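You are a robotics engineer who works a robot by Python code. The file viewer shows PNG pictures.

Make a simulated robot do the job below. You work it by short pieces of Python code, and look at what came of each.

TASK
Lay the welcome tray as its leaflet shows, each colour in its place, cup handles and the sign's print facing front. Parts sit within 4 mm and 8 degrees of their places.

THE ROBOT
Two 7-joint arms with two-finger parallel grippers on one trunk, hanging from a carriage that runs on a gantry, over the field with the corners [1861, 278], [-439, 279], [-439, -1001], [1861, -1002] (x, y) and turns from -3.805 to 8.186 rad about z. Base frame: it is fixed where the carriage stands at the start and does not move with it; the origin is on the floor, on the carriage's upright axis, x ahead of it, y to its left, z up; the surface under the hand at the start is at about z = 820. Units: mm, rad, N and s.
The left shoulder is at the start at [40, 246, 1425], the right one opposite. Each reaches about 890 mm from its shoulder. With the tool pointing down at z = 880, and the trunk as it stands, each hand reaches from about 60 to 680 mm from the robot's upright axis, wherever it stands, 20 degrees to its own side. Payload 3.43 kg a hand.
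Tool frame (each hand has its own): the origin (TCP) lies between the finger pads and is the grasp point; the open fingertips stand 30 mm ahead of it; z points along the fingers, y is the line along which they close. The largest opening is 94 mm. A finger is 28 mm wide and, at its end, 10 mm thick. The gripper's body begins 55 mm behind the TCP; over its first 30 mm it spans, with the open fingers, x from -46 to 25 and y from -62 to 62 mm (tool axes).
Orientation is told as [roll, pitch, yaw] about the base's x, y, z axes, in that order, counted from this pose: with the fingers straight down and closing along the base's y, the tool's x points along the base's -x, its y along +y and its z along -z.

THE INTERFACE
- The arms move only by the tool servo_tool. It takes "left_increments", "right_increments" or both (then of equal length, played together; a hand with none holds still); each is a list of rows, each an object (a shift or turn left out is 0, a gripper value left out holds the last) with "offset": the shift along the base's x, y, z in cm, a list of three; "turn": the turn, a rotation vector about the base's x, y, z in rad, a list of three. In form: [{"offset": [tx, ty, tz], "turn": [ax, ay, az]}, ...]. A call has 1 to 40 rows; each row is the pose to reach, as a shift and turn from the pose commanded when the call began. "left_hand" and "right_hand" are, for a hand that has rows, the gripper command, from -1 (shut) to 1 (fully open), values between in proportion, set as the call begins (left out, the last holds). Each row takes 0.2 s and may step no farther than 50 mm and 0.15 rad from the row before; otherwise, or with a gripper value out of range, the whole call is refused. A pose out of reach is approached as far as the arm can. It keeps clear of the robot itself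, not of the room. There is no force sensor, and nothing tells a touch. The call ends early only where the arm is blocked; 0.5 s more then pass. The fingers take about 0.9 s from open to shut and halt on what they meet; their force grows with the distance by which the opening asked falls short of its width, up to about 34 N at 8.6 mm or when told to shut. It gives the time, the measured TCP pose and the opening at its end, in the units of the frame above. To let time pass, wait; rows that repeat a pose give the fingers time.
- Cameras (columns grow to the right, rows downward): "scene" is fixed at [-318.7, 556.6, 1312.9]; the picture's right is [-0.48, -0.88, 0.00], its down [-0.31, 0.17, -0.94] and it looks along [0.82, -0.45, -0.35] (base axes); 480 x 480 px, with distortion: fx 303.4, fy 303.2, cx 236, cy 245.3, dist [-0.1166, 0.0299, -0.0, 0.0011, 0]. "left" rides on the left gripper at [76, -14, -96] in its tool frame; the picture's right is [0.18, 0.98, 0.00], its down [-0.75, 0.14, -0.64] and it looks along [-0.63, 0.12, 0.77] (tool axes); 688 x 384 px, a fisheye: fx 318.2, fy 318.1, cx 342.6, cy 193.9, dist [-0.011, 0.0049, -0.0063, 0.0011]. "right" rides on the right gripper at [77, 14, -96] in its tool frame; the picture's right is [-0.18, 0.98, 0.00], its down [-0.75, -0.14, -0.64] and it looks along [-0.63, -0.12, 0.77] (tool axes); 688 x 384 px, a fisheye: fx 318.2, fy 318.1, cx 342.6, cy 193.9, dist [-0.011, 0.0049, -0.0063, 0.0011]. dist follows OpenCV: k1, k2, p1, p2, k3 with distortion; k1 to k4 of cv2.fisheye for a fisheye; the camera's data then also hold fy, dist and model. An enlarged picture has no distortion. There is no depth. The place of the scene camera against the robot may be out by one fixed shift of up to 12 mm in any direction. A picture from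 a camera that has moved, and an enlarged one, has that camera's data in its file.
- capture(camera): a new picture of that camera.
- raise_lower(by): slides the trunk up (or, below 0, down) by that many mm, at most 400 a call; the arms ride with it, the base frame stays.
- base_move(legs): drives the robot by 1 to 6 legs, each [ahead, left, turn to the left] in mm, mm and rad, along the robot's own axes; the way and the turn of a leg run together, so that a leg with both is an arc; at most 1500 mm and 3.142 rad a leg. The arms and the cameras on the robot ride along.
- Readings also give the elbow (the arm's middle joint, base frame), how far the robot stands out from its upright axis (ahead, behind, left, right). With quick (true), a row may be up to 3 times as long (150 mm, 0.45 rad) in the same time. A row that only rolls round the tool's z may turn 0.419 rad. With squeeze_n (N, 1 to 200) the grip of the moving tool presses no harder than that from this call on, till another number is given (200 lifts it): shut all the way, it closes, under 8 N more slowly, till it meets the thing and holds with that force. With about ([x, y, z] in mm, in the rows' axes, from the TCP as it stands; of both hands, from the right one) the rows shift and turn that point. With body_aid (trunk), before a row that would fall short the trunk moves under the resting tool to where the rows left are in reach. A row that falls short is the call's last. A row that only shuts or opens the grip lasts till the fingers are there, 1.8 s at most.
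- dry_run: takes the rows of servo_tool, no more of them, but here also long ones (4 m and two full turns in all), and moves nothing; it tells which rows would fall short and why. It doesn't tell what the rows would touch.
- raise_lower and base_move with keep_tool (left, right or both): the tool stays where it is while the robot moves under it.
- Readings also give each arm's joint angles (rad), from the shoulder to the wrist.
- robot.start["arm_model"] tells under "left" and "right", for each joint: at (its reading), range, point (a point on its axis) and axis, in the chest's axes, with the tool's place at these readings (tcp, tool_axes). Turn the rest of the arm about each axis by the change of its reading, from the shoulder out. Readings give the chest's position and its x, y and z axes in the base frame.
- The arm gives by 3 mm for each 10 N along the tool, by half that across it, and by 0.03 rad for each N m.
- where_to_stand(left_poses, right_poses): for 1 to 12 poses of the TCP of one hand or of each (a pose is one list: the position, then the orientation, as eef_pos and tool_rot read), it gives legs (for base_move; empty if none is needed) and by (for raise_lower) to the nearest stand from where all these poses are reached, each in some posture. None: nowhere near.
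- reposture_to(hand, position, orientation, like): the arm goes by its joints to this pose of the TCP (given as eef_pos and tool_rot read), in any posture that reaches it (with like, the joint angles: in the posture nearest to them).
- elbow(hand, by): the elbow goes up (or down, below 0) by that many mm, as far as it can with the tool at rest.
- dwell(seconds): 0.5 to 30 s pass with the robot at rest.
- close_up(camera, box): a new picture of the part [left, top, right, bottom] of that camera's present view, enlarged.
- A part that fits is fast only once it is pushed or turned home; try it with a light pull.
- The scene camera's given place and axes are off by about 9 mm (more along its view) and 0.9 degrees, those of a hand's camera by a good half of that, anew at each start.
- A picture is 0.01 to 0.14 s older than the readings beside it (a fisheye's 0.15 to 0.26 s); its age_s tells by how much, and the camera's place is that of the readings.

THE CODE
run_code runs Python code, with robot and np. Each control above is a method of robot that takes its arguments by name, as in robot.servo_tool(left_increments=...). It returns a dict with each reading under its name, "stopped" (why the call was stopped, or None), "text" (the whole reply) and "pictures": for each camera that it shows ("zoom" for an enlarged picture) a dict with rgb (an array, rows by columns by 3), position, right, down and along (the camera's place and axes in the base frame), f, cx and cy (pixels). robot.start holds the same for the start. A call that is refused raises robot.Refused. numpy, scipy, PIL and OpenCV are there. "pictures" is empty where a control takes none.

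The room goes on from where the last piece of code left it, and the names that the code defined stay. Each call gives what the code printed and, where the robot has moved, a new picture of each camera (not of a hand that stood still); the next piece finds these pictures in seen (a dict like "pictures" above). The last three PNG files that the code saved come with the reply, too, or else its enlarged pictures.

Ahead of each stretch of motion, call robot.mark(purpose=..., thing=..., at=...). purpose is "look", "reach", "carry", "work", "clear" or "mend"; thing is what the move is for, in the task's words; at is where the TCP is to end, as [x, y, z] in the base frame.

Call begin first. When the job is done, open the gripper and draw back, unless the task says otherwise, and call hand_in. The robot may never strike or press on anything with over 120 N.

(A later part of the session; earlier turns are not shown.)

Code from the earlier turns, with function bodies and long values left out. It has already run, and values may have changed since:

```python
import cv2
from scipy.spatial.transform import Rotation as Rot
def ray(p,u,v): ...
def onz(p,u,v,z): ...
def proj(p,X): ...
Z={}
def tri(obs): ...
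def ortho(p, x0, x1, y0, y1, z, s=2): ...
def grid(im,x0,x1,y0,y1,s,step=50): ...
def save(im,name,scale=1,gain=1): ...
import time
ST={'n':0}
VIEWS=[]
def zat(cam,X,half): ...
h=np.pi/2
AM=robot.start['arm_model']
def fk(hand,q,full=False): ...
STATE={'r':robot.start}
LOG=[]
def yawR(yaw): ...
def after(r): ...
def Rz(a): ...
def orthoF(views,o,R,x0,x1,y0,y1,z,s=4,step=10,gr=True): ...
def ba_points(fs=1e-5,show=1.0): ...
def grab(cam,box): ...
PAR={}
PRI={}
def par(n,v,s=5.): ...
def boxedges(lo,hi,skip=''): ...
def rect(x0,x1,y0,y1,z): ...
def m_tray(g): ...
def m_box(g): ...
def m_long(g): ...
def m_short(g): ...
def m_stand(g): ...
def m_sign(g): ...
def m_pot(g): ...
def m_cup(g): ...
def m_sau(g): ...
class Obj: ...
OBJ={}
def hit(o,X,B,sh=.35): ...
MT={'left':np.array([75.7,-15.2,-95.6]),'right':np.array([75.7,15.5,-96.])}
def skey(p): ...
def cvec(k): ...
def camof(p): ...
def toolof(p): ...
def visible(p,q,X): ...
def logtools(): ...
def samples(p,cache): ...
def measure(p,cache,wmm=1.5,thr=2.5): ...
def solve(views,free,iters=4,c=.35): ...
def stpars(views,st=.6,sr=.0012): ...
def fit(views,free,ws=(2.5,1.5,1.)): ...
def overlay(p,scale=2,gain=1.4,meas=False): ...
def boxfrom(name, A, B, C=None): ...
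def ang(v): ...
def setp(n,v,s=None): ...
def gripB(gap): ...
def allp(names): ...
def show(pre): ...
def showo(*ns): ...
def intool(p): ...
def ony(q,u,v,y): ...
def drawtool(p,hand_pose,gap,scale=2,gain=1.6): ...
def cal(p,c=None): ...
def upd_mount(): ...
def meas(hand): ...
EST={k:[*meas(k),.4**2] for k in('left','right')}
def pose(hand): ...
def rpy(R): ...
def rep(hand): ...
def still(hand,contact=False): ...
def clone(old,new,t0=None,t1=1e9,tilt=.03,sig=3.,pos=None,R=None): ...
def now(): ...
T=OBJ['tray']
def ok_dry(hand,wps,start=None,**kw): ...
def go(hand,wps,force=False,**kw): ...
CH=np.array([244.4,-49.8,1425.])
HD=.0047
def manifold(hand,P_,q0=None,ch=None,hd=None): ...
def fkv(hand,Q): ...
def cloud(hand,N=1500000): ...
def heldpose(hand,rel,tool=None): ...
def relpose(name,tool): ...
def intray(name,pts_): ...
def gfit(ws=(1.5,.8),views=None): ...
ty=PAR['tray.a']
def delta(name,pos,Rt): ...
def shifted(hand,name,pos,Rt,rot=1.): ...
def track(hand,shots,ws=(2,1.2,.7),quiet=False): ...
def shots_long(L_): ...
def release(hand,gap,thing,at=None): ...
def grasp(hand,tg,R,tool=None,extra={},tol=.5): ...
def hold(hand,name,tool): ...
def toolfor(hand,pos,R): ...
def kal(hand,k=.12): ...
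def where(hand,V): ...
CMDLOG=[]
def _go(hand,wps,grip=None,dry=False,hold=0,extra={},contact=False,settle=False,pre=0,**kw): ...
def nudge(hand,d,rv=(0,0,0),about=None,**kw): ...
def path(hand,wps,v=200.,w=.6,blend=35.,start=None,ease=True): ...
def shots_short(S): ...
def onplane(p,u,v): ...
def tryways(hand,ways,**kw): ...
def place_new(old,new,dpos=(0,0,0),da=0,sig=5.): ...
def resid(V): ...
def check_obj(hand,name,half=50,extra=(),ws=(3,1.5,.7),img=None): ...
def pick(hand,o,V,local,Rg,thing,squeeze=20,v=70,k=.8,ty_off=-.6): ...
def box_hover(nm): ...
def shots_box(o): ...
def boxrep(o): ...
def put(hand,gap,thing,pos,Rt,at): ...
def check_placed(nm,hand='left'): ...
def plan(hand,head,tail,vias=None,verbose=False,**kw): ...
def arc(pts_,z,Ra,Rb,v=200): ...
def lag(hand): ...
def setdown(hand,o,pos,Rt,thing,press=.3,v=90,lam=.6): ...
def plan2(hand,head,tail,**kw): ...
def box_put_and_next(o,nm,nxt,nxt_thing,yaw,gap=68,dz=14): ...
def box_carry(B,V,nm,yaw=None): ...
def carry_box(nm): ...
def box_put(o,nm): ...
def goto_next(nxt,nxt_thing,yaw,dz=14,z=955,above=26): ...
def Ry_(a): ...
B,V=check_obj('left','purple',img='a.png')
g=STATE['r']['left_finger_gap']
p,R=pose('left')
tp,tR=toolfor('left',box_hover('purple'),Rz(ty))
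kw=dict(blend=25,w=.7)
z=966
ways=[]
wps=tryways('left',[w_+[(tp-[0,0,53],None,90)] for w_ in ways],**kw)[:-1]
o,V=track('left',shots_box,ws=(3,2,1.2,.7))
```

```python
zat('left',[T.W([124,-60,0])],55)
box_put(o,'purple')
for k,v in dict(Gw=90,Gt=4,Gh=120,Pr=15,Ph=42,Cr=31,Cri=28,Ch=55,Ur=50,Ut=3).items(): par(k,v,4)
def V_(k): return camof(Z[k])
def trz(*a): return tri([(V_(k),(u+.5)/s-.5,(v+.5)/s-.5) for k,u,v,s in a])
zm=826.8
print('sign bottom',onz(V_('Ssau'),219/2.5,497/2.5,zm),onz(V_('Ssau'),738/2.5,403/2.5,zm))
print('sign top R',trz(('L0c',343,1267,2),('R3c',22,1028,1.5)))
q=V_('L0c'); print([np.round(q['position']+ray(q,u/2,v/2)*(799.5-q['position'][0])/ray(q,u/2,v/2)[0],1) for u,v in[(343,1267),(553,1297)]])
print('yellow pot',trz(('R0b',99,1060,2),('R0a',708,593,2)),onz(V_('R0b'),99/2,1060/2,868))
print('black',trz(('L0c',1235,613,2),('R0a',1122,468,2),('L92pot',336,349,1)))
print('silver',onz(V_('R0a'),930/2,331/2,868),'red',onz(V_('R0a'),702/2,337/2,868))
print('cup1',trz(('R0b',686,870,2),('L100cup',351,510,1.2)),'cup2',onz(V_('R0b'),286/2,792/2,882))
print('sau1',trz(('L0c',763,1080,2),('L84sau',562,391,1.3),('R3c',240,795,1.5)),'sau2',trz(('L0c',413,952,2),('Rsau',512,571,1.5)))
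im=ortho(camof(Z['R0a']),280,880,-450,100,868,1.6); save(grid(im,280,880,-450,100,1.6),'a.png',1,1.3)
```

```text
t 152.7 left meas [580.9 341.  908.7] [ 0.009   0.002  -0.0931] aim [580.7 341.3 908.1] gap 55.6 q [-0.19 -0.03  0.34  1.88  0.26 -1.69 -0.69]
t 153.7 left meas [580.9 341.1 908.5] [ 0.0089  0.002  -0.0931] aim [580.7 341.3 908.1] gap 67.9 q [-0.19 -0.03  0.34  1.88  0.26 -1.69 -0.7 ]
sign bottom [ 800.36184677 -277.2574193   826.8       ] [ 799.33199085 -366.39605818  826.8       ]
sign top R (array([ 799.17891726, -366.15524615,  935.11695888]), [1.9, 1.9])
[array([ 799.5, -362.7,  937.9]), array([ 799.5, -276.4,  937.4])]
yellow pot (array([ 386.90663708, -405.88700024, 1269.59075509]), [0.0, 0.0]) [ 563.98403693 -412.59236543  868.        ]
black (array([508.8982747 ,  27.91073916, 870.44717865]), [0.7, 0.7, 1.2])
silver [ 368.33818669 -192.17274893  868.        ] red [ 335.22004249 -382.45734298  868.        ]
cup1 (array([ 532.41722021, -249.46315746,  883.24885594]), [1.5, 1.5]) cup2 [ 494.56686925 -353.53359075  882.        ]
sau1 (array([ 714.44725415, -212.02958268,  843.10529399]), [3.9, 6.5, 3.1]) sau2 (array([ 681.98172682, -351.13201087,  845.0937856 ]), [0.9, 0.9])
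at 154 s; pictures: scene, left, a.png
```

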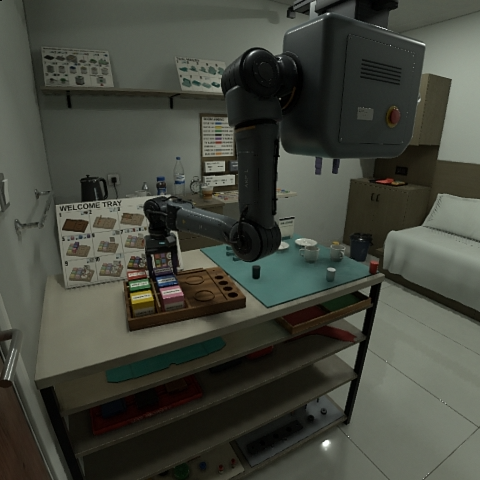

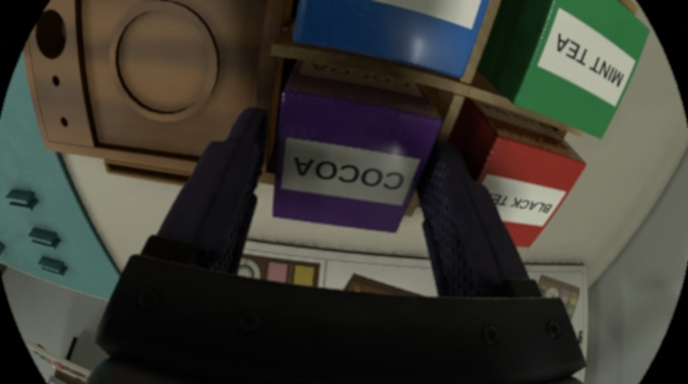

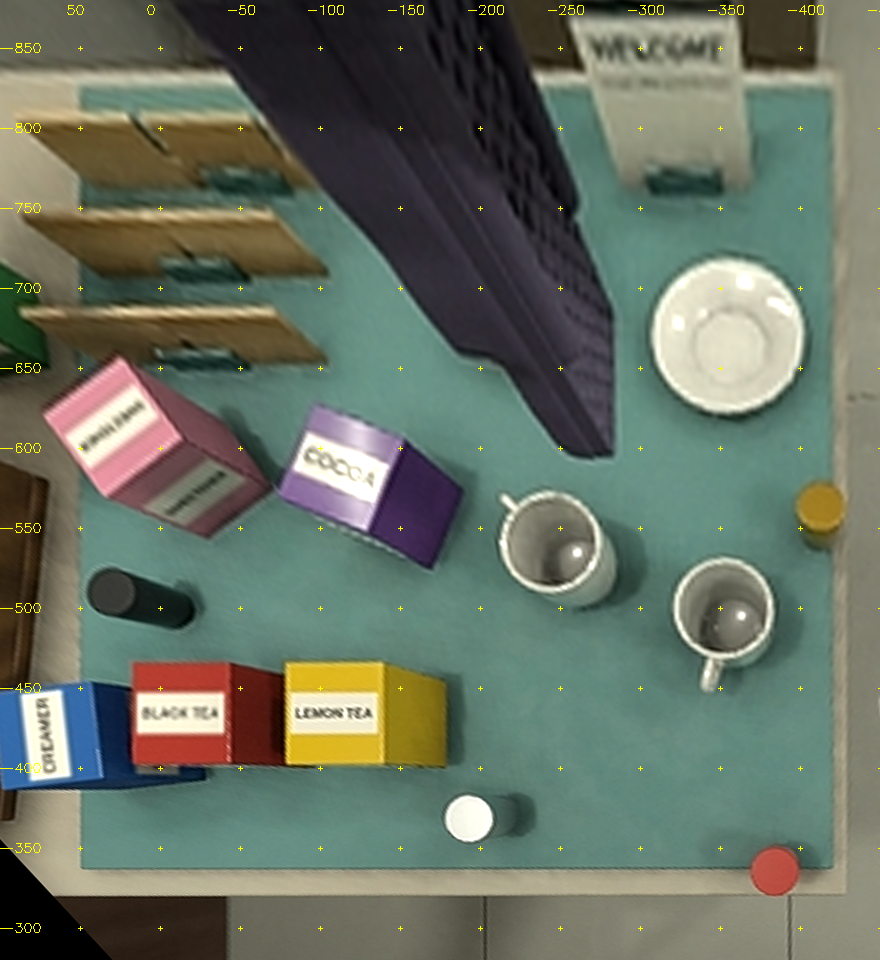

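```python
for k,v in dict(Gw=89,Gt=4.5,Gh=110,Pr=14.8,Ph=43,Cr=30.5,Cri=27.5,Ch=56,Ur=49.7,Ut=3).items(): setp(k,v)
Obj('sign',m_sign,[802,-321.7,936.8],h,tilt=.02)
Obj('black',m_pot,[509,28,870],0); Obj('silver',m_pot,[368.3,-193,870],0); Obj('rpot',m_pot,[335.5,-382.6,870],0); Obj('ypot',m_pot,[563,-412.5,870],0)
Obj('cup1',m_cup,[532.4,-248,883],0); Obj('cup2',m_cup,[494.3,-353.6,883],0)
Obj('sau1',m_sau,[712,-212,843],0); Obj('sau2',m_sau,[684.5,-351.5,843],0)
Obj('stsign',lambda g:([([-25,-7.5,-16],[25,7.5,0])],[]),[802,-321.7,843],h)
new=['sign','black','silver','rpot','ypot','cup1','cup2','sau1','sau2']
for n in new[1:]: OBJ[n].pp=OBJ[n].pp[:3]
def sees(p,n):
    q=camof(p); X=OBJ[n].pose()[0]; uv=proj(q,X)[0]; return (X-q['position'])@q['along']>0 and (uv>-20).all() and (uv<p['rgb'].shape[0]+20).all()
vs=[p for p in VIEWS if any(sees(p,n) for n in new)]; print(len(vs),len(VIEWS))
t=time.time(); print(fit(vs,allp(new),ws=(5,3,2,1)),time.time()-t)
for pre in 'GPCU': show(pre)
showo(*new); resid(vs)
save(overlay(Z['R3a'],1.2),'a.png'); save(overlay(Z['L84sau'],1.2),'b.png'); save(overlay(Z['L84sp'],1.4),'c.png')
```

```text
58 240
(55393, 0.14) 10.009773254394531
Gw=89.84 Gt=3.75 Gh=109.26
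Pr=14.66 Ph=42.75
Cr=29.83 Cri=26.85 Ch=56.00
Ur=50.01 Ut=3.52
sign [ 801.74 -321.86  936.51] yaw 1.5705 r -0.0010 p 0.0016 sd [0.05, 0.05, 0.06]
black [509.56  28.11 870.65] yaw 0.0000 r 0.0000 p 0.0000 sd [0.04, 0.04, 0.04]
silver [ 368.41 -194.18  870.41] yaw 0.0000 r 0.0000 p 0.0000 sd [0.06, 0.06, 0.07]
rpot [ 335.27 -384.02  870.82] yaw 0.0000 r 0.0000 p 0.0000 sd [0.09, 0.15, 0.14]
ypot [ 562.86 -413.42  870.56] yaw 0.0000 r 0.0000 p 0.0000 sd [0.08, 0.12, 0.09]
cup1 [ 533.58 -248.11  884.06] yaw 0.0000 r 0.0000 p 0.0000 sd [0.06, 0.06, 0.06]
cup2 [ 495.49 -353.94  882.91] yaw 0.0000 r 0.0000 p 0.0000 sd [0.05, 0.06, 0.07]
sau1 [ 715.62 -213.8   844.18] yaw 0.0000 r 0.0000 p 0.0000 sd [0.04, 0.04, 0.04]
sau2 [ 686.75 -351.9   844.15] yaw 0.0000 r 0.0000 p 0.0000 sd [0.05, 0.06, 0.05]
{'black': (1640, 0.23), 'blue': (3649, 0.17), 'green': (1616, 0.2), 'long': (1587, 0.09), 'pink': (5595, 0.14), 'purple': (5069, 0.13), 'red': (2731, 0.14), 'rpot': (160, 0.16), 'sau2': (2259, 0.1), 'sh1': (2028, 0.12), 'sh2': (1437, 0.11), 'sign': (1903, 0.08), 'silver': (632, 0.21), 'tray': (11406, 0.16), 'yellow': (1918, 0.11), 'ypot': (637, 0.29), 'cup1': (1219, 0.39), 'cup2': (860, 0.13), 'sau1': (2311, 0.11), 'long1': (240, 0.11), 'long1b': (210, 0.15), 'yellow2': (650, 0.16), 'long4': (74, 0.23), 'sh1!': (241, 0.19), 'sh2!': (175, 0.3), 'yellow2^60': (699, 0.14), 'yellow2^60~64': (154, 0.22), 'red^76': (1039, 0.11), 'pink^84': (949, 0.11), 'pink^84~88': (152, 0.28), 'blue^92': (719, 0.12), 'blue^92~96': (158, 0.2), 'pink!': (164, 0.15), 'purple^100': (850, 0.12), 'blue!': (110, 0.14), 'purple^100~104': (152, 0.18)}
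at 154 s; pictures: a.png, b.png, c.png
```

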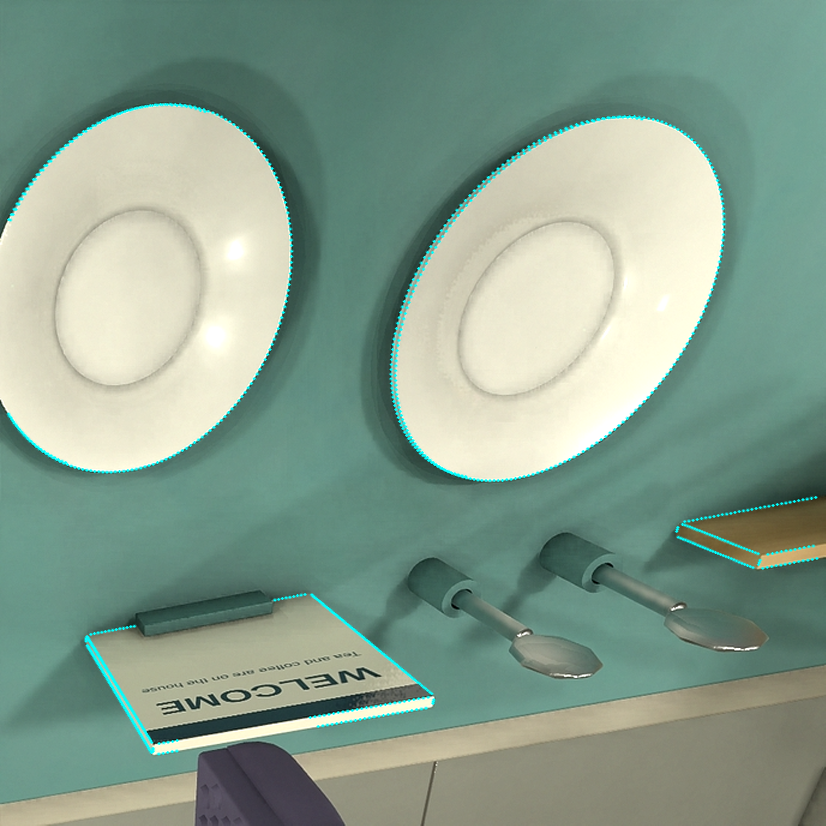

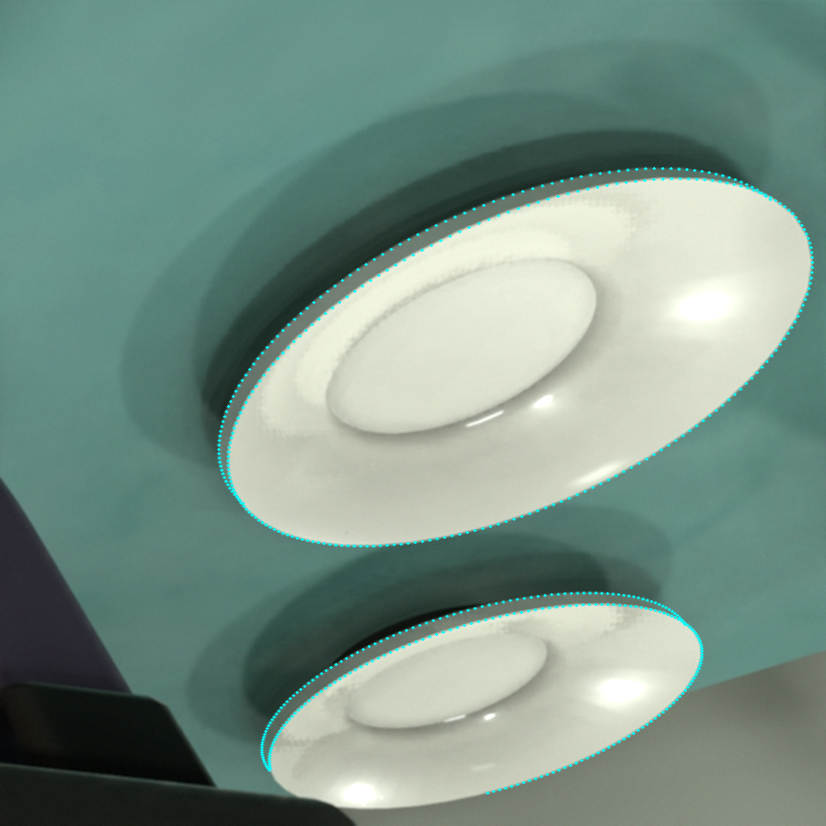

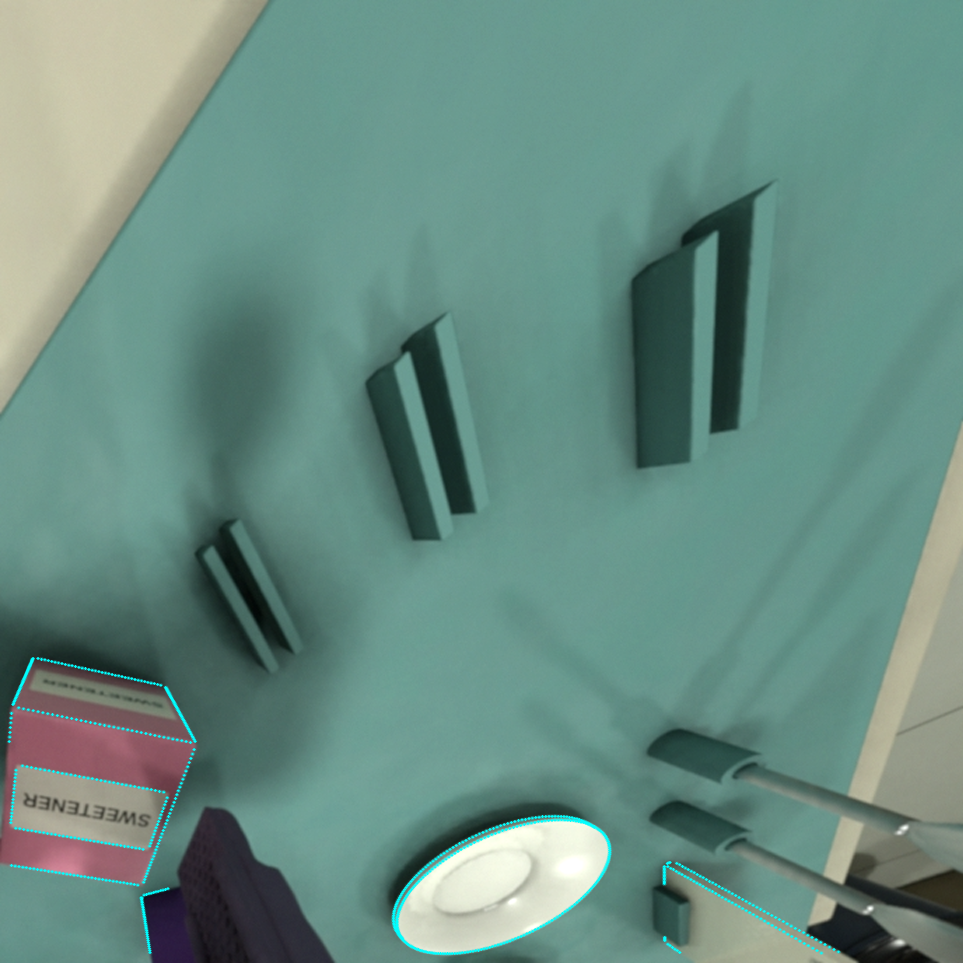

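```python
for k in PAR:
    if '#' not in k: PRI[k]=(PAR[k],PRI[k][1])
for k,v in dict(gx=125.6,gy=-60.3,gz=0,gw=5.2,gl=91.2,gt=2.9).items(): setp('T'+k,v,1.)
t=time.time(); gfit((1.2,.8)); print(time.time()-t)
for pre in 'TBGPCU': show(pre)
showo('tray',*new); ty=PAR['tray.a']
S_=np.array([cvec(k) for k in {skey(p) for p in VIEWS if p['cam']=='left'}]); print(S_.mean(0),S_.std(0)); print(MT)
o_,R_=T.pose(); ims=[]
for p in [p for p in VIEWS if p['cam']=='left' and p['st'] in(0,8,104)]:
    q=camof(p); uv=proj(q,T.W([[125,-10,0],[125,-110,0]]))
    if (uv>0).all() and (uv<688).all() and p['f']>500 and visible(p,q,T.W([[128,-60,1.]]))[0]:
        im=orthoF([p],o_,R_,108,136,-118,-2,0,10); ims.append(grid(np.clip(im*1.8,0,255).astype('uint8'),108,136,-118,-2,10,10)); print(p['st'],p['f'],np.round((q['position']-o_)@R_))
save(np.vstack(ims[:5]),'a.png')
```

```text
(211465, 0.104)
scene [ 0.8893 -4.765   4.8375 -0.001  -0.004  -0.0084] [0.42 0.19 0.45]
left [-2.6745 -2.2794 11.2773  0.0053  0.0014 -0.0051] [0.14 0.16 0.19]
right [-4.719  -2.2967  2.3287  0.0046 -0.004   0.0033] [0.47 0.47 0.45]
19.989156246185303
TD=239.81 TW=339.87 Tt=7.98 TH=35.19 Tzf=-25.69 Tvm=3.98 Tvb=-113.86 Tzs=-6.14 Thy=-137.82 Ts1=94.79 Ts2=65.81 Tp1=35.88 Tp2=-6.10 Tp3=-48.05 Tp4=-89.90 Trs=3.54 Trp=15.54 Tr1=55.95 Tr2=-56.06 Try=-57.87 Trz=-1.97 Tri=28.57 Tro=32.85 Tsw=6.26 Trt=2.76 Trl=3.88 Trbz=-0.23 Tdy=0.19 Tsx=37.53 Tgx=125.83 Tgy=-60.51 Tgz=-0.48 Tgw=5.73 Tgl=92.77 Tgt=3.28
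Bx=59.50 By=57.32 Bh=65.21 Blx=24.12 Bly=51.32 Blz=0.46
Gw=89.76 Gt=3.77 Gh=109.27
Pr=14.68 Ph=42.79
Cr=29.85 Cri=26.80 Ch=56.00
Ur=49.96 Ut=3.58
tray [501.93 307.45 854.64] yaw -0.1055 r 0.0000 p 0.0000 sd [0.13, 0.13, 0.18]
sign [ 801.03 -321.43  936.64] yaw 1.5696 r -0.0016 p 0.0023 sd [0.3, 0.3, 0.2]
black [509.19  28.37 870.61] yaw 0.0000 r 0.0000 p 0.0000 sd [0.16, 0.16, 0.18]
silver [ 367.98 -193.63  870.45] yaw 0.0000 r 0.0000 p 0.0000 sd [0.25, 0.25, 0.2]
rpot [ 334.78 -383.34  870.85] yaw 0.0000 r 0.0000 p 0.0000 sd [0.33, 0.35, 0.23]
ypot [ 562.33 -412.86  870.55] yaw 0.0000 r 0.0000 p 0.0000 sd [0.33, 0.33, 0.21]
cup1 [ 533.68 -248.11  883.72] yaw 0.0000 r 0.0000 p 0.0000 sd [0.26, 0.26, 0.2]
cup2 [ 495.08 -353.4   882.72] yaw 0.0000 r 0.0000 p 0.0000 sd [0.29, 0.29, 0.2]
sau1 [ 715.1  -213.47  844.3 ] yaw 0.0000 r 0.0000 p 0.0000 sd [0.25, 0.25, 0.19]
sau2 [ 686.12 -351.51  844.3 ] yaw 0.0000 r 0.0000 p 0.0000 sd [0.3, 0.3, 0.19]
[-0.0010409  -0.00088712  0.00109725  0.00000255  0.00000067 -0.00000247] [0.64774002 0.39298826 0.57074558 0.0012204  0.00080576 0.00107444]
{'left': array([ 76.58502441, -14.3533443 , -95.68426248]), 'right': array([ 75.7573863 ,  15.53551459, -97.21217363])}
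0 696.2 [  81. -203.  358.]
8 774.6 [ -1. -90. 191.]
104 1031.4 [  5.  28. 191.]
at 154 s; pictures: a.png
```

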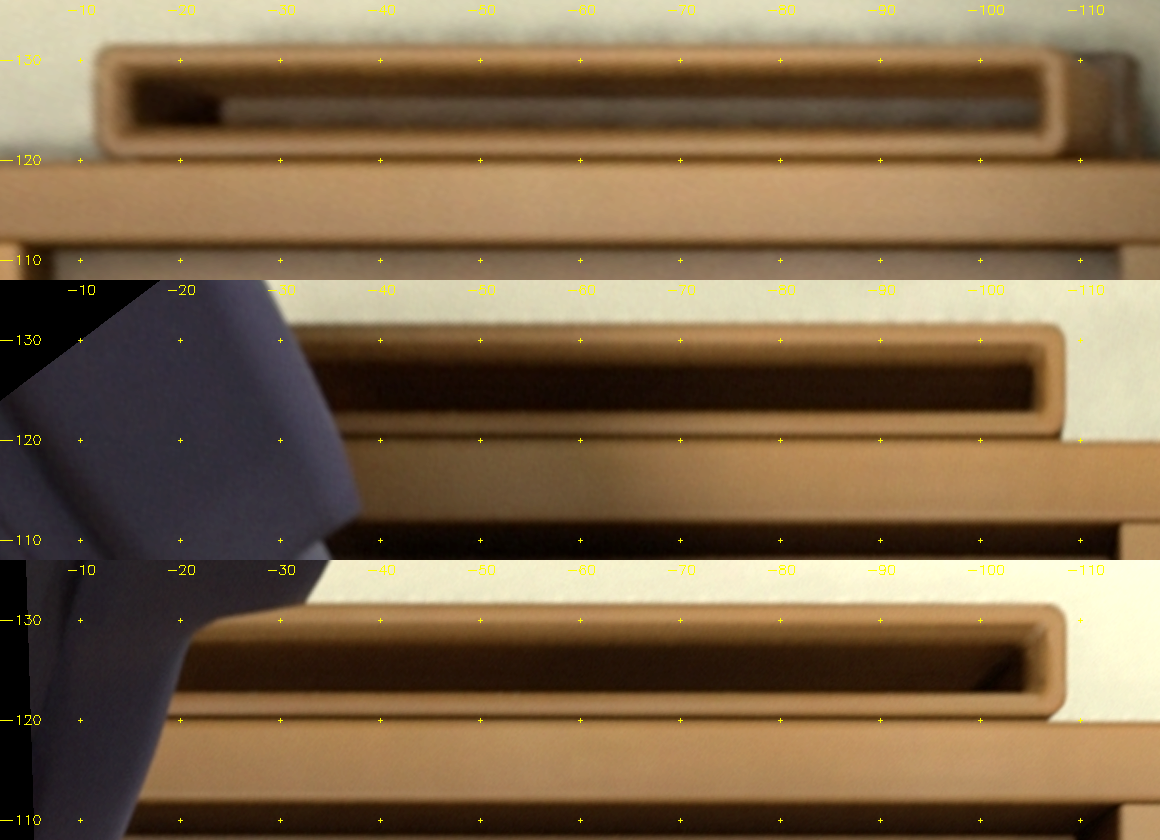

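```python
LG={st:r for st,r,_ in LOG}
def sim(hand,q0,rows,Wt=np.ones(7),g=0.,ch=None,hd=None,sub=2):
    Rb=Rz(HD if hd is None else hd); q=np.array(q0,float); x0,R0_=fk(hand,q); out=[]; lo,hi=np.array(AM[hand]['range']).T; pd=np.zeros(3); pr=np.zeros(3)
    for r in rows:
        d1=np.array(r['offset'])*10; r1=np.array(r.get('turn',[0,0,0]))
        for s in np.arange(1,sub+1)/sub:
            x=x0+Rb.T@(pd+(d1-pd)*s); Rt=Rot.from_rotvec(Rb.T@(pr+(r1-pr)*s)).as_matrix()@R0_
            for it in range(3):
                p,R,ps,ax=fk(hand,q,True); e=np.r_[x-p,200*Rot.from_matrix(Rt@R.T).as_rotvec()]; J=np.vstack([np.cross(ax,p-ps).T,200*ax.T])
                Jp=(Wt[:,None]*J.T)@np.linalg.inv((J*Wt)@J.T+np.eye(6)); q=np.clip(q+Jp@e+(np.eye(7)-Jp@J)@(g*((lo+hi)/2-q)),lo,hi)
        pd,pr=d1,r1; out.append(np.r_[q,np.linalg.norm(e)])
    return np.array(out)
for st,hand,rows,c_ in CMDLOG:
    if len(rows)>10 and st-1 in LG and not LG[st]['stopped']:
        q0=LG[st-1][hand+'_joint angles']; q1=np.array(LG[st][hand+'_joint angles']); s=sim(hand,q0,rows)
        k=np.abs(s[:,2])<.45; print(st,'j5 start %.2f end %.2f sim %.2f'%(q0[4],q1[4],s[-1,4]),'dyaw %.2f'%rows[-1]['turn'][2],'min j2 near j3=0',np.round(s[k,1].min(),2) if k.any() else '')
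```

```text
40 j5 start 0.42 end 0.23 sim 0.44 dyaw 0.11 min j2 near j3=0 -0.04
43 j5 start 0.23 end 0.24 sim 0.29 dyaw -0.11 min j2 near j3=0 -0.07
63 j5 start -0.17 end 0.41 sim 0.42 dyaw -0.12 min j2 near j3=0 -0.16
67 j5 start 0.41 end 0.26 sim 0.32 dyaw 0.29 min j2 near j3=0 -0.17
71 j5 start 0.26 end 0.17 sim 0.34 dyaw -0.30 min j2 near j3=0 -0.06
75 j5 start 0.18 end -0.05 sim -0.07 dyaw 0.09 min j2 near j3=0 -0.15
79 j5 start -0.04 end 0.47 sim 0.48 dyaw -0.10 min j2 near j3=0 0.03
83 j5 start 0.46 end -0.25 sim -0.27 dyaw -2.40 min j2 near j3=0 -0.03
87 j5 start -0.26 end 0.57 sim 0.55 dyaw 2.40 min j2 near j3=0 -0.11
91 j5 start 0.84 end 0.64 sim 0.68 dyaw 1.78 min j2 near j3=0 -0.14
95 j5 start 0.66 end 0.55 sim 0.55 dyaw -1.79 min j2 near j3=0 0.02
99 j5 start 0.54 end 0.07 sim 0.31 dyaw -0.29 min j2 near j3=0 -0.05
103 j5 start 0.07 end 0.26 sim 0.27 dyaw 0.28 min j2 near j3=0 0.01
at 154 s; pictures: none, as the robot has not moved
```

```python
import re
rng=np.random.default_rng(1); p,R=pose('left'); q0=STATE['r']['left_joint angles']; OKQ=[];BADQ=[]; t0=time.time()
for i in range(60):
    a=[rng.uniform(380,760),rng.uniform(-150,450),rng.uniform(900,1010)]; b=[rng.uniform(380,760),rng.uniform(-150,450),rng.uniform(900,1010)]
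    wps=[(a,yawR(rng.uniform(-1.2,1))),(b,yawR(rng.uniform(-1.2,1)))]; rows=path('left',wps,w=.7)
    if len(rows)>40: continue
    t=robot.dry_run(left_increments=rows)['text']; s=sim('left',q0,rows,sub=1); m=re.search(r'\(row (\d+): ([^;]*);',t)
    if m:
        k=int(m.group(1))-1; OKQ+=list(s[:k]); 
        if 'body' in m.group(2): BADQ.append(s[k])
    else: OKQ+=list(s)
OKQ=np.array(OKQ);BADQ=np.array(BADQ); print(time.time()-t0,len(OKQ),len(BADQ)); print(np.round(BADQ,2))
ims=[]
for i,j in[(2,1),(0,1),(0,2)]:
    im=np.full((500,500,3),255,'uint8'); f=lambda q:(int(250+q[i]*200),int(250-q[j]*(500 if j==1 else 200)))
    cv2.line(im,(250,0),(250,500),(200,200,200));cv2.line(im,(0,250),(500,250),(200,200,200))
    for q in OKQ: cv2.circle(im,f(q),2,(0,160,0),-1)
    for q in BADQ: cv2.circle(im,f(q),4,(255,0,0),-1)
    ims.append(im)
save(np.hstack(ims),'a.png')
```

```text
27.073405742645264 757 26
[[ 0.11  0.07 -0.01  1.72  0.27 -1.84 -0.45  0.01]
 [ 0.35 -0.23 -0.56  1.31  0.03 -1.72 -0.44  0.02]
 [-0.27 -0.01  0.38  2.08  0.37 -1.84 -0.51  0.01]
 [ 0.03  0.1   0.27  1.78  0.33 -1.85 -0.49  0.01]
 [-0.06  0.06 -0.    1.95  0.21 -1.9  -0.58  0.01]
 [-0.4  -0.28  0.59  2.11  0.16 -1.62 -1.65  0.  ]
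 [-0.32  0.18 -0.41  2.17  0.15 -1.81 -0.22  0.03]
 [-0.5  -0.05  0.26  2.28  0.37 -1.8  -0.41  0.  ]
 [-0.24  0.15  0.17  2.06  0.61 -1.9  -0.23  0.01]
 [-0.14  0.06 -0.47  1.99 -0.05 -1.84 -0.35  0.01]
 [-0.22 -0.    0.33  2.03  0.28 -1.83 -0.5   0.01]
 [-0.6   0.15  0.07  2.34  0.79 -1.81 -0.5   0.05]
 [-0.27  0.13 -0.41  2.1   0.04 -1.79 -0.33  0.  ]
 [-0.15  0.17 -0.33  2.1   0.33 -1.92  0.01  0.01]
 [-0.18  0.05  0.4   1.97  0.42 -1.84 -0.42  0.  ]
 [-0.3   0.29 -0.68  2.23  0.09 -1.82 -0.28  0.03]
 [ 0.24 -0.17 -0.62  1.34  0.12 -1.63 -0.35  0.02]
 [-0.34  0.05  0.05  2.2   0.22 -1.86 -0.52  0.01]
 [-0.12  0.09 -0.27  1.94  0.2  -1.81 -0.35  0.02]
 [-0.29  0.1  -0.22  2.11  0.16 -1.81 -0.41  0.  ]
 [-0.18  0.13 -0.5   2.03  0.13 -1.81 -0.38  0.  ]
 [-0.04  0.07 -0.34  1.87  0.19 -1.82 -0.33  0.01]
 [-0.36 -0.13  0.68  2.2   0.47 -1.87 -0.56  0.  ]
 [-0.31  0.12 -0.33  2.23  0.02 -1.9  -0.52  0.02]
 [ 0.07  0.09  0.09  1.82  0.26 -1.91 -0.51  0.  ]
 [-0.37  0.01  0.23  2.14  0.39 -1.81 -0.37  0.  ]]
at 154 s; pictures: scene, a.png
```

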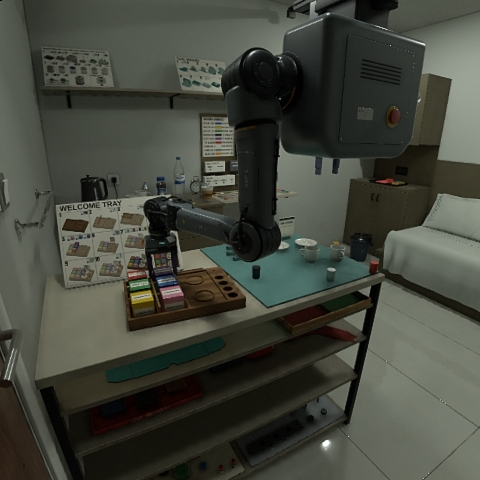

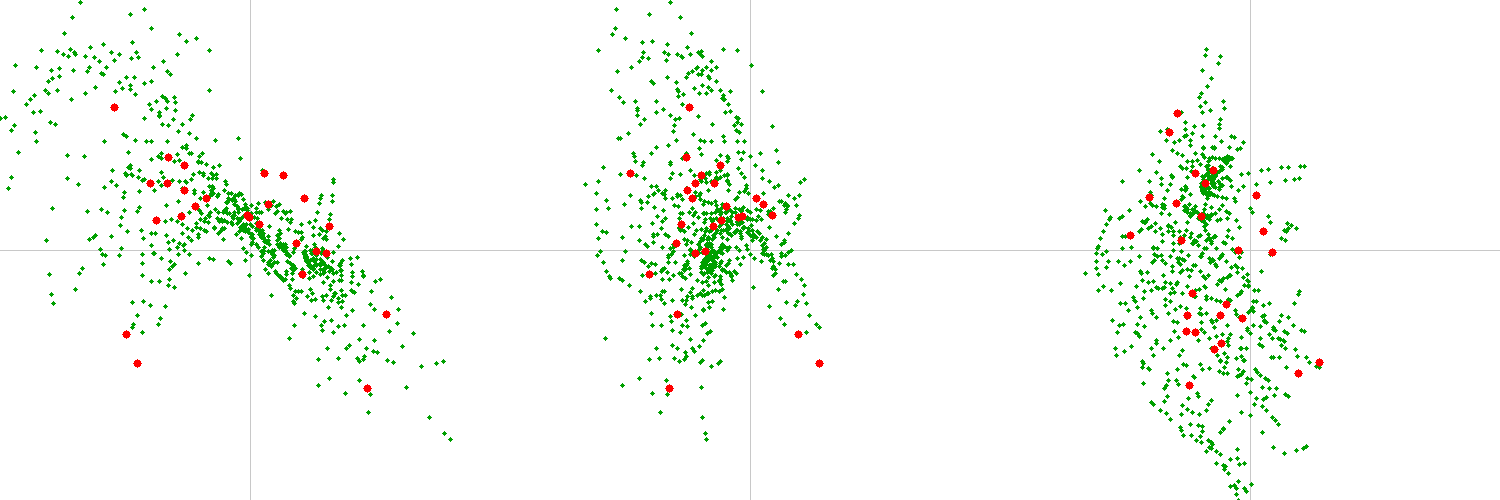

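```python
def tw(x,y,z): return T.W([x,y,0])*[1,1,0]+[0,0,z]
def seq_rest():
    S=[]
    def leg(a,b,za,zb,zc,ya,yb): 
        S.extend([(np.r_[a[:2],zc],yawR(ya)),(np.r_[a[:2],za],None),(np.r_[a[:2],zc],None),(np.r_[b[:2],zc],yawR(yb)),(np.r_[b[:2],zb],None),(np.r_[b[:2],zc],None)])
    leg([801,-321],tw(126,-60,0),945,947,1000,h,h+ty)
    for a,x in[([368,-194],36),([335,-383],-6),([509,28],-48),([562,-413],-90)]: leg(a,tw(x,-138,0),886,888,945,ty,ty)
    leg([680,-213],tw(22,-58,0),866,888,945,ty,ty); leg([651,-351],tw(-90,-58,0),866,888,945,ty,ty)
    leg([534,-248],tw(56,-58,0),893,920,975,-2.3,ty); leg([495,-353],tw(-56,-58,0),893,920,975,-.15,ty)
    leg([802,-175],tw(95,-138,0),905,905,960,h,h+ty); leg([802,-220],tw(66,-138,0),905,905,960,h,h+ty)
    return S
lo,hi=np.array(AM['left']['range']).T
def evalstand(ch,hd=0.):
    ch=np.array(ch,float); q=np.array(STATE['r']['left_joint angles']); Rb=Rz(hd); x,R=fk('left',q); st=(Rb@x+ch,Rb@R); out=[]
    for k,w_ in enumerate(seq_rest()):
        rows=path('left',[w_],start=st,v=240,w=.75,ease=False); s=sim('left',q,rows,hd=hd,sub=1); q=s[-1,:7]; st=(np.array(w_[0],float),st[1] if w_[1] is None else w_[1])
        fl=''
        if s[:,7].max()>1: fl+='R'
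        if ((s[:,5]<-1.77)&(s[:,6]>-.65)&(s[:,6]<.2)).any(): fl+='C'
        if (s[:,1]<-.2).any(): fl+='T%.2f/%.1f'%(s[:,1].min(),s[s[:,1].argmin(),2])
        if fl: out.append('%d.%d%s'%(k//6,k%6,fl))
        if s[-1,7]>3: x,R=fk('left',q); st=(Rb@x+ch,Rb@R)
    return out
for ch,hd in [([285,-325,1425],0),([285,-325,1470],0),([250,-325,1425],0),([290,-300,1470],0),([330,-340,1500],0),([330,-370,1470],.3),([380,-420,1470],.6)]:
    print(ch,hd,evalstand(ch,hd))
```

```text
[285, -325, 1425] 0 ['0.0C', '0.1T-0.24/-0.6', '0.3RC', '0.4C', '0.5C', '1.0RC', '1.3R', '2.0R', '2.3RT-0.24/0.3', '3.4T-0.22/0.9', '4.3T-0.26/0.6', '4.4T-0.26/1.0', '4.5T-0.21/0.9', '5.0C', '5.2C', '5.3C', '6.0C', '6.2C', '6.3C', '8.0C', '8.3R', '8.5R', '9.0C', '9.3RC', '9.4RC', '9.5C', '10.1T-0.20/-0.4', '10.3RC', '10.4RC', '10.5C']
[285, -325, 1470] 0 ['0.0T-0.24/-0.6', '0.1T-0.33/-0.4', '0.2T-0.29/-0.5', '0.3C', '0.4C', '0.5C', '1.0RC', '1.1R', '1.2R', '1.3RT-0.33/0.5', '2.0RT-0.29/0.5', '2.3RT-0.40/0.6', '2.4T-0.24/1.0', '2.5T-0.24/1.0', '3.0T-0.29/0.7', '3.1T-0.26/0.4', '3.2T-0.25/0.4', '3.3T-0.34/0.8', '3.4T-0.30/1.1', '3.5T-0.30/1.1', '4.0T-0.40/0.8', '4.3RT-0.40/0.7', '4.4T-0.35/1.2', '4.5T-0.35/1.2', '5.0T-0.39/0.9', '6.3T-0.34/0.9', '7.0RT-0.40/1.0', '7.3T-0.24/0.5', '8.3T-0.36/0.6', '9.1T-0.20/-0.2', '9.5C', '10.0C', '10.1T-0.27/-0.2', '10.2T-0.23/-0.3', '10.3C', '10.5C']
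[250, -325, 1425] 0 ['0.0CT-0.24/-0.6', '0.1T-0.32/-0.4', '0.2T-0.29/-0.5', '0.3RC', '0.4C', '0.5C', '1.0C', '1.3R', '2.3R', '4.0C', '4.3C', '5.0C', '5.2C', '5.3C', '6.0C', '6.1T-0.21/-0.7', '6.2C', '6.3C', '6.4R', '6.5R', '7.3R', '7.5R', '8.0RC', '8.3RC', '8.5R', '9.0RC', '9.1T-0.24/-0.1', '9.3RC', '9.4RC', '9.5RC', '10.1T-0.27/-0.2', '10.2T-0.23/-0.3', '10.3RC', '10.4RC', '10.5C']
[290, -300, 1470] 0 ['0.0T-0.28/-0.6', '0.1T-0.37/-0.4', '0.2T-0.33/-0.5', '0.3C', '0.4C', '0.5C', '1.0RC', '1.2R', '1.3RT-0.29/0.4', '1.4T-0.21/0.8', '2.0RT-0.25/0.5', '2.3RT-0.40/0.6', '2.4T-0.29/0.9', '2.5T-0.28/0.9', '3.0T-0.30/0.7', '3.1T-0.25/0.3', '3.2T-0.22/0.3', '3.3T-0.37/0.8', '3.4T-0.36/1.1', '3.5T-0.36/1.0', '4.0T-0.40/0.8', '4.3RT-0.40/0.5', '4.4RT-0.40/1.2', '4.5RT-0.40/1.2', '5.0RT-0.40/0.9', '6.3T-0.35/0.8', '7.0RT-0.40/1.0', '8.3T-0.31/0.6', '9.0C', '9.1T-0.25/-0.2', '9.3C', '9.5C', '10.0CT-0.22/-0.4', '10.1T-0.33/-0.2', '10.2T-0.29/-0.3', '10.3RC', '10.4R', '10.5RC']
[330, -340, 1500] 0 ['0.1T-0.28/-0.5', '0.2T-0.23/-0.6', '0.3C', '0.5C', '1.0RCT-0.40/0.3', '1.1T-0.36/-0.2', '1.2RT-0.36/-0.2', '1.3RT-0.40/0.5', '1.5T-0.22/1.2', '2.0RT-0.40/1.1', '2.1R', '2.2R', '2.3R', '3.0R', '3.2R', '3.3R', '5.0R', '5.2R', '5.3R', '5.5R', '6.0RT-0.23/1.0', '7.0R', '7.1R', '7.2RCT-0.40/0.2', '7.3RCT-0.40/0.4', '8.0RT-0.40/1.1', '8.3RT-0.40/1.5', '8.5C', '9.0CT-0.29/1.1', '10.3T-0.22/1.0']
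[330, -370, 1470] 0.3 ['0.0T-0.34/-0.8', '0.1RT-0.40/-0.6', '0.2T-0.37/-0.7', '0.3CT-0.23/-0.8', '0.5C', '1.0RC', '1.3R', '2.0R', '2.3RT-0.24/0.4', '4.0T-0.21/0.6', '4.3T-0.28/0.7', '5.0T-0.21/0.6', '7.0T-0.29/0.6', '8.3T-0.21/0.5', '9.0T-0.20/-0.5', '9.1T-0.29/-0.3', '9.2T-0.26/-0.4', '10.0T-0.27/-0.6', '10.1T-0.36/-0.4', '10.2T-0.32/-0.4']
[380, -420, 1470] 0.6 ['0.0T-0.38/-0.9', '0.1RT-0.40/-0.9', '0.2T-0.39/-0.9', '0.3T-0.29/-0.9', '1.0RC', '1.3R', '2.0R', '2.3R', '7.0T-0.24/0.4', '7.2RT-0.20/-0.2', '7.3T-0.28/0.2', '8.3T-0.21/0.4', '9.0T-0.26/-0.6', '9.1T-0.32/-0.5', '9.2T-0.30/-0.5', '10.0T-0.30/-0.7', '10.1T-0.36/-0.6', '10.2T-0.33/-0.6', '10.3T-0.21/-0.7']
at 154 s; pictures: none, as the robot has not moved
```

```python
def legs(L):
    S=[]
    for a,b,za,zb,zc,ya,yb in L: S.extend([(np.r_[a[:2],zc],yawR(ya)),(np.r_[a[:2],za],None),(np.r_[a[:2],zc],None),(np.r_[b[:2],zc],yawR(yb)),(np.r_[b[:2],zb],None),(np.r_[b[:2],zc],None)])
    return S
def evalseq(S,ch,hd=0.,q=None):
    ch=np.array(ch,float); q=np.array(STATE['r']['left_joint angles'] if q is None else q); Rb=Rz(hd); x,R=fk('left',q); st=(Rb@x+ch,Rb@R); out=[]; worst=9
    for k,w_ in enumerate(S):
        rows=path('left',[w_],start=st,v=240,w=.75,ease=False); s=sim('left',q,rows,hd=hd,sub=1); q=s[-1,:7]; st=(np.array(w_[0],float),st[1] if w_[1] is None else w_[1])
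        mg=np.minimum(s[:,:7]-lo,hi-s[:,:7]); mg[:,1]=s[:,1]+.27
        cam=np.maximum(s[:,5]+1.79,np.maximum(-.65-s[:,6],s[:,6]-.2)); m=np.c_[mg,cam].min(0); m[3]=min(m[3],s[:,3].min()-.6)
        if s[:,7].max()>1: m[0]=-1
        if m.min()<.06: out.append('%d.%d:j%d %.2f'%(k//6,k%6,m.argmin()+1,m.min()))
        worst=min(worst,m.min())
    return round(worst,2),out,q
SG=legs([([801,-321],tw(126,-60,0),945,947,1000,-h,-h+ty)])
for ch in [[285,-325,1425],[310,-325,1425],[330,-300,1425],[330,-350,1425],[330,-325,1460],[360,-350,1460]]: print('sign',ch,evalseq(SG,ch)[:2])
def grpB(ch):
    sh=np.array(ch[:2])+[40,246]; az=lambda a:np.arctan2(a[1]-sh[1],a[0]-sh[0])
    L=[(a,tw(x,-138,0),886,888,940,az(a)-.8,ty) for a,x in[([368,-194],36),([335,-383],-6),([509,28],-48),([562,-413],-90)]]
    L+=[(np.array(a)-35*np.array([np.cos(az(a)-.8),np.sin(az(a)-.8)]),tw(x,-58,0),866,888,925,az(a)-.8,ty) for a,x in[([715,-213],22),([686,-351],-90)]]
    L+=[([534,-248],tw(56,-58,0),893,920,955,-2.3,ty),([495,-353],tw(-56,-58,0),893,920,955,-.15,ty)]
    return legs(L)
for ch in [[170,-325,1425],[170,-325,1450],[120,-325,1425],[120,-325,1450],[140,-360,1440],[100,-360,1425],[80,-330,1425]]: print('B',ch,evalseq(grpB(ch),ch)[:2])
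```

```text
sign [285, -325, 1425] (np.float64(0.04), ['0.0:j8 0.04', '0.2:j2 0.05', '0.3:j6 0.05'])
sign [310, -325, 1425] (np.float64(0.04), ['0.0:j8 0.04', '0.3:j6 0.05'])
sign [330, -300, 1425] (np.float64(0.02), ['0.0:j8 0.02', '0.2:j2 0.06', '0.3:j6 0.05', '0.5:j6 0.06'])
sign [330, -350, 1425] (np.float64(0.05), ['0.0:j8 0.05', '0.3:j6 0.05'])
sign [330, -325, 1460] (np.float64(0.05), ['0.0:j8 0.05'])
sign [360, -350, 1460] (np.float64(0.06), [])
B [170, -325, 1425] (np.float64(-0.04), ['1.0:j8 0.00', '1.2:j8 0.00', '1.3:j8 0.02', '3.0:j8 0.02', '3.3:j8 0.01', '7.0:j8 -0.04', '7.3:j8 -0.03'])
B [170, -325, 1450] (np.float64(0.03), ['7.0:j8 0.03', '7.3:j8 0.03'])
B [120, -325, 1425] (np.float64(-0.05), ['1.0:j8 0.00', '1.2:j8 0.00', '1.3:j8 0.01', '3.0:j2 0.02', '3.1:j2 0.02', '3.2:j2 0.02', '3.3:j8 0.04', '5.0:j2 0.04', '5.1:j2 0.01', '5.2:j2 0.03', '7.0:j8 -0.05', '7.2:j8 0.03', '7.3:j8 -0.05'])
B [120, -325, 1450] (np.float64(-0.07), ['3.0:j2 0.02', '3.1:j2 0.01', '3.2:j2 0.02', '5.0:j2 0.03', '5.1:j4 -0.07', '5.2:j2 0.02', '7.0:j8 0.02', '7.2:j8 0.05', '7.3:j8 0.02'])
B [140, -360, 1440] (np.float64(-0.01), ['1.0:j8 0.06', '1.2:j8 0.06', '7.0:j8 -0.01', '7.2:j8 -0.00', '7.3:j8 -0.01'])
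B [100, -360, 1425] (np.float64(-0.05), ['1.0:j8 0.02', '1.2:j8 0.01', '1.3:j8 0.03', '3.0:j2 0.05', '3.1:j2 0.05', '3.2:j2 0.05', '5.1:j2 0.04', '5.2:j2 0.06', '7.0:j8 -0.05', '7.2:j8 -0.03', '7.3:j8 -0.05'])
B [80, -330, 1425] (np.float64(-1.0), ['1.0:j8 0.02', '1.2:j8 0.02', '1.3:j8 0.02', '3.0:j2 -0.02', '3.1:j2 -0.03', '3.2:j2 -0.02', '4.1:j4 -0.07', '5.0:j2 0.00', '5.1:j1 -1.00', '5.2:j1 -1.00', '7.0:j8 -0.05', '7.2:j8 -0.02', '7.3:j8 -0.06'])
at 154 s; pictures: none, as the robot has not moved
```

```python
def rebase(r):
    global CH,HD
    after(r); after(robot.dwell(seconds=.5)); r=STATE['r']
    for k in('left','right'): EST[k]=[*meas(k),.16]
    CH=np.array(r['chest position']); HD=float(np.arctan2(r['chest axes'][0][1],r['chest axes'][0][0])); print('chest',CH,HD); rep('left')
p,R=pose('left')
robot.mark(purpose='clear',thing='purple box',at=list(map(float,p+[0,0,40])))
r=robot.raise_lower(by=40); print(r['stopped'],r['left_eef_pos'])
robot.mark(purpose='reach',thing='sign',at=[801,-321,945])
r=robot.base_move(legs=[[85,-276,0]]); rebase(r)
check_placed('purple')
tg=OBJ['sign'].W([0,0,9]); p,R=pose('left'); kw=dict(blend=25,w=.7)
wps=[([725,-200,1000],yawR(-1.05)),(np.r_[tg[:2],1000],yawR(PAR['sign.a']-np.pi)),(tg+[0,0,30],None,80)]
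print(ok_dry('left',wps+[(tg,None,60)],**kw))
```

```text
None [580.8, 340.9, 949.6]
chest [ 330.7 -328.8 1465.3] -0.008599787990741377
t 157.5 left meas [671.1  55.8 949.3] [ 0.0083  0.0027 -0.1057] aim [671.1  55.8 949.3] gap 67.9 q [-0.19 -0.02  0.33  1.88  0.29 -1.7  -0.72]
purple! [ 75.91  42.23 -25.69] [0.     0.     0.0189]
(True, 'every row is in reach')
at 157 s; pictures: scene, right, left, 885_zoom.png
```

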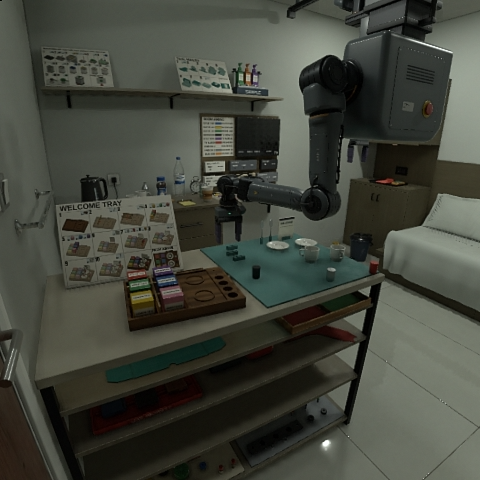

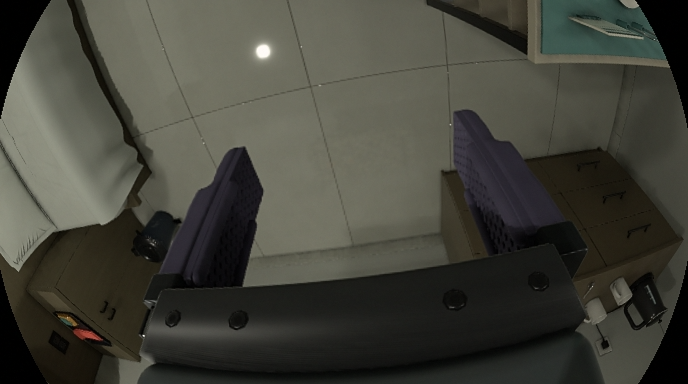

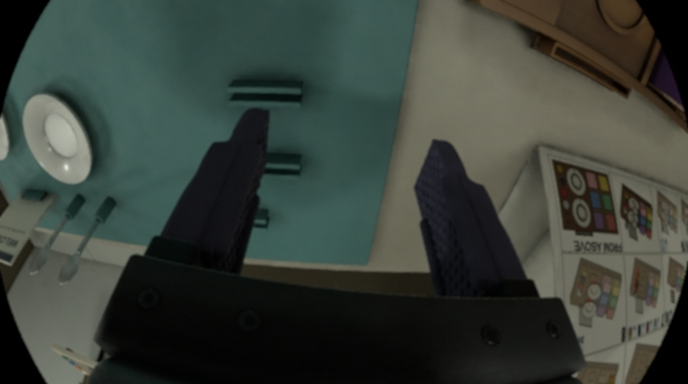

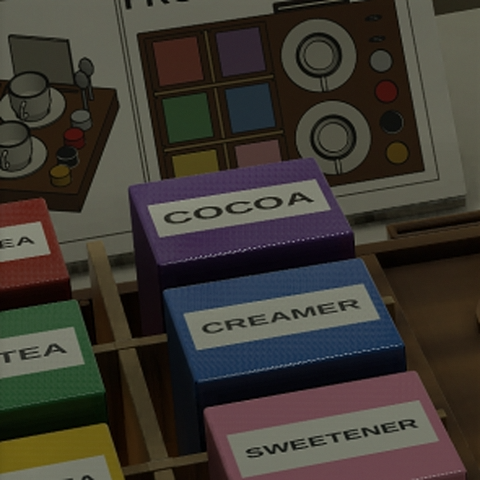

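```python
Z['L109sp']=zat('left',[[802,-200,885]],65); zat('left',[[715,-213,840]],62)
robot.mark(purpose='reach',thing='sign',at=list(map(float,tg)))
go('left',wps,grip=22,settle=True,**kw)
def check2(hand,name,shots,ws=(3,1.5,.7),tilt=0.):
    o=OBJ[name]; c0,R1=o.pose(); new=name.split('^')[0]+'^%d'%ST['n']
    n=clone(name,new,tilt=tilt) if tilt else place_new(name,new,sig=3.)
    if o.model in(m_pot,m_cup,m_sau) and not tilt: n.pp=n.pp[:3]
    shots(n); V=now(); r=fit(V,stpars(V)+n.pp,ws=ws)
    print(new,r,'moved',np.round(n.pose()[0]-c0,2),np.round(Rot.from_matrix(n.pose()[1]@R1.T).as_rotvec(),4)); resid(V); where(hand,V)
    return n,V
def shots_sign0(n):
    zat('left',[n.W([45,0,0]),n.W([0,0,0]),n.W([45,0,-100])],20); zat('left',[[690,-350,840]],60); grab('left',[330,0,600,100]); zat('scene',[n.W([0,0,-50])],90); zat('right',[n.W([0,0,-50])],80)
B,V=check2('left','sign',shots_sign0,tilt=.01)
save(overlay(V[0],1.2),'a.png'); save(overlay(V[-1],1),'b.png'); save(Z['L109sp']['rgb'],'c.png',1.4,1.3)
```

```text
t 161.2 left meas [ 800.1 -321.3  975. ] [ 0.0028 -0.0013 -1.5728] aim [ 800.9 -321.4  975.5] gap 21.7 q [ 0.25 -0.15 -0.44  1.41 -0.17 -1.7  -0.94]
sign^110 (1763, 0.071) moved [-0.14  0.12  0.21] [ 0.0009 -0.0007  0.0031]
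{'sign^110': (917, 0.06), 'sau2': (480, 0.09), 'ypot': (63, 0.21), 'sau1': (303, 0.06)}
seen-aim [ 0.04  0.18 -0.33] [-0.0001 -0.0039  0.0001]
at 161 s; pictures: scene, left, a.png, b.png, c.png
```

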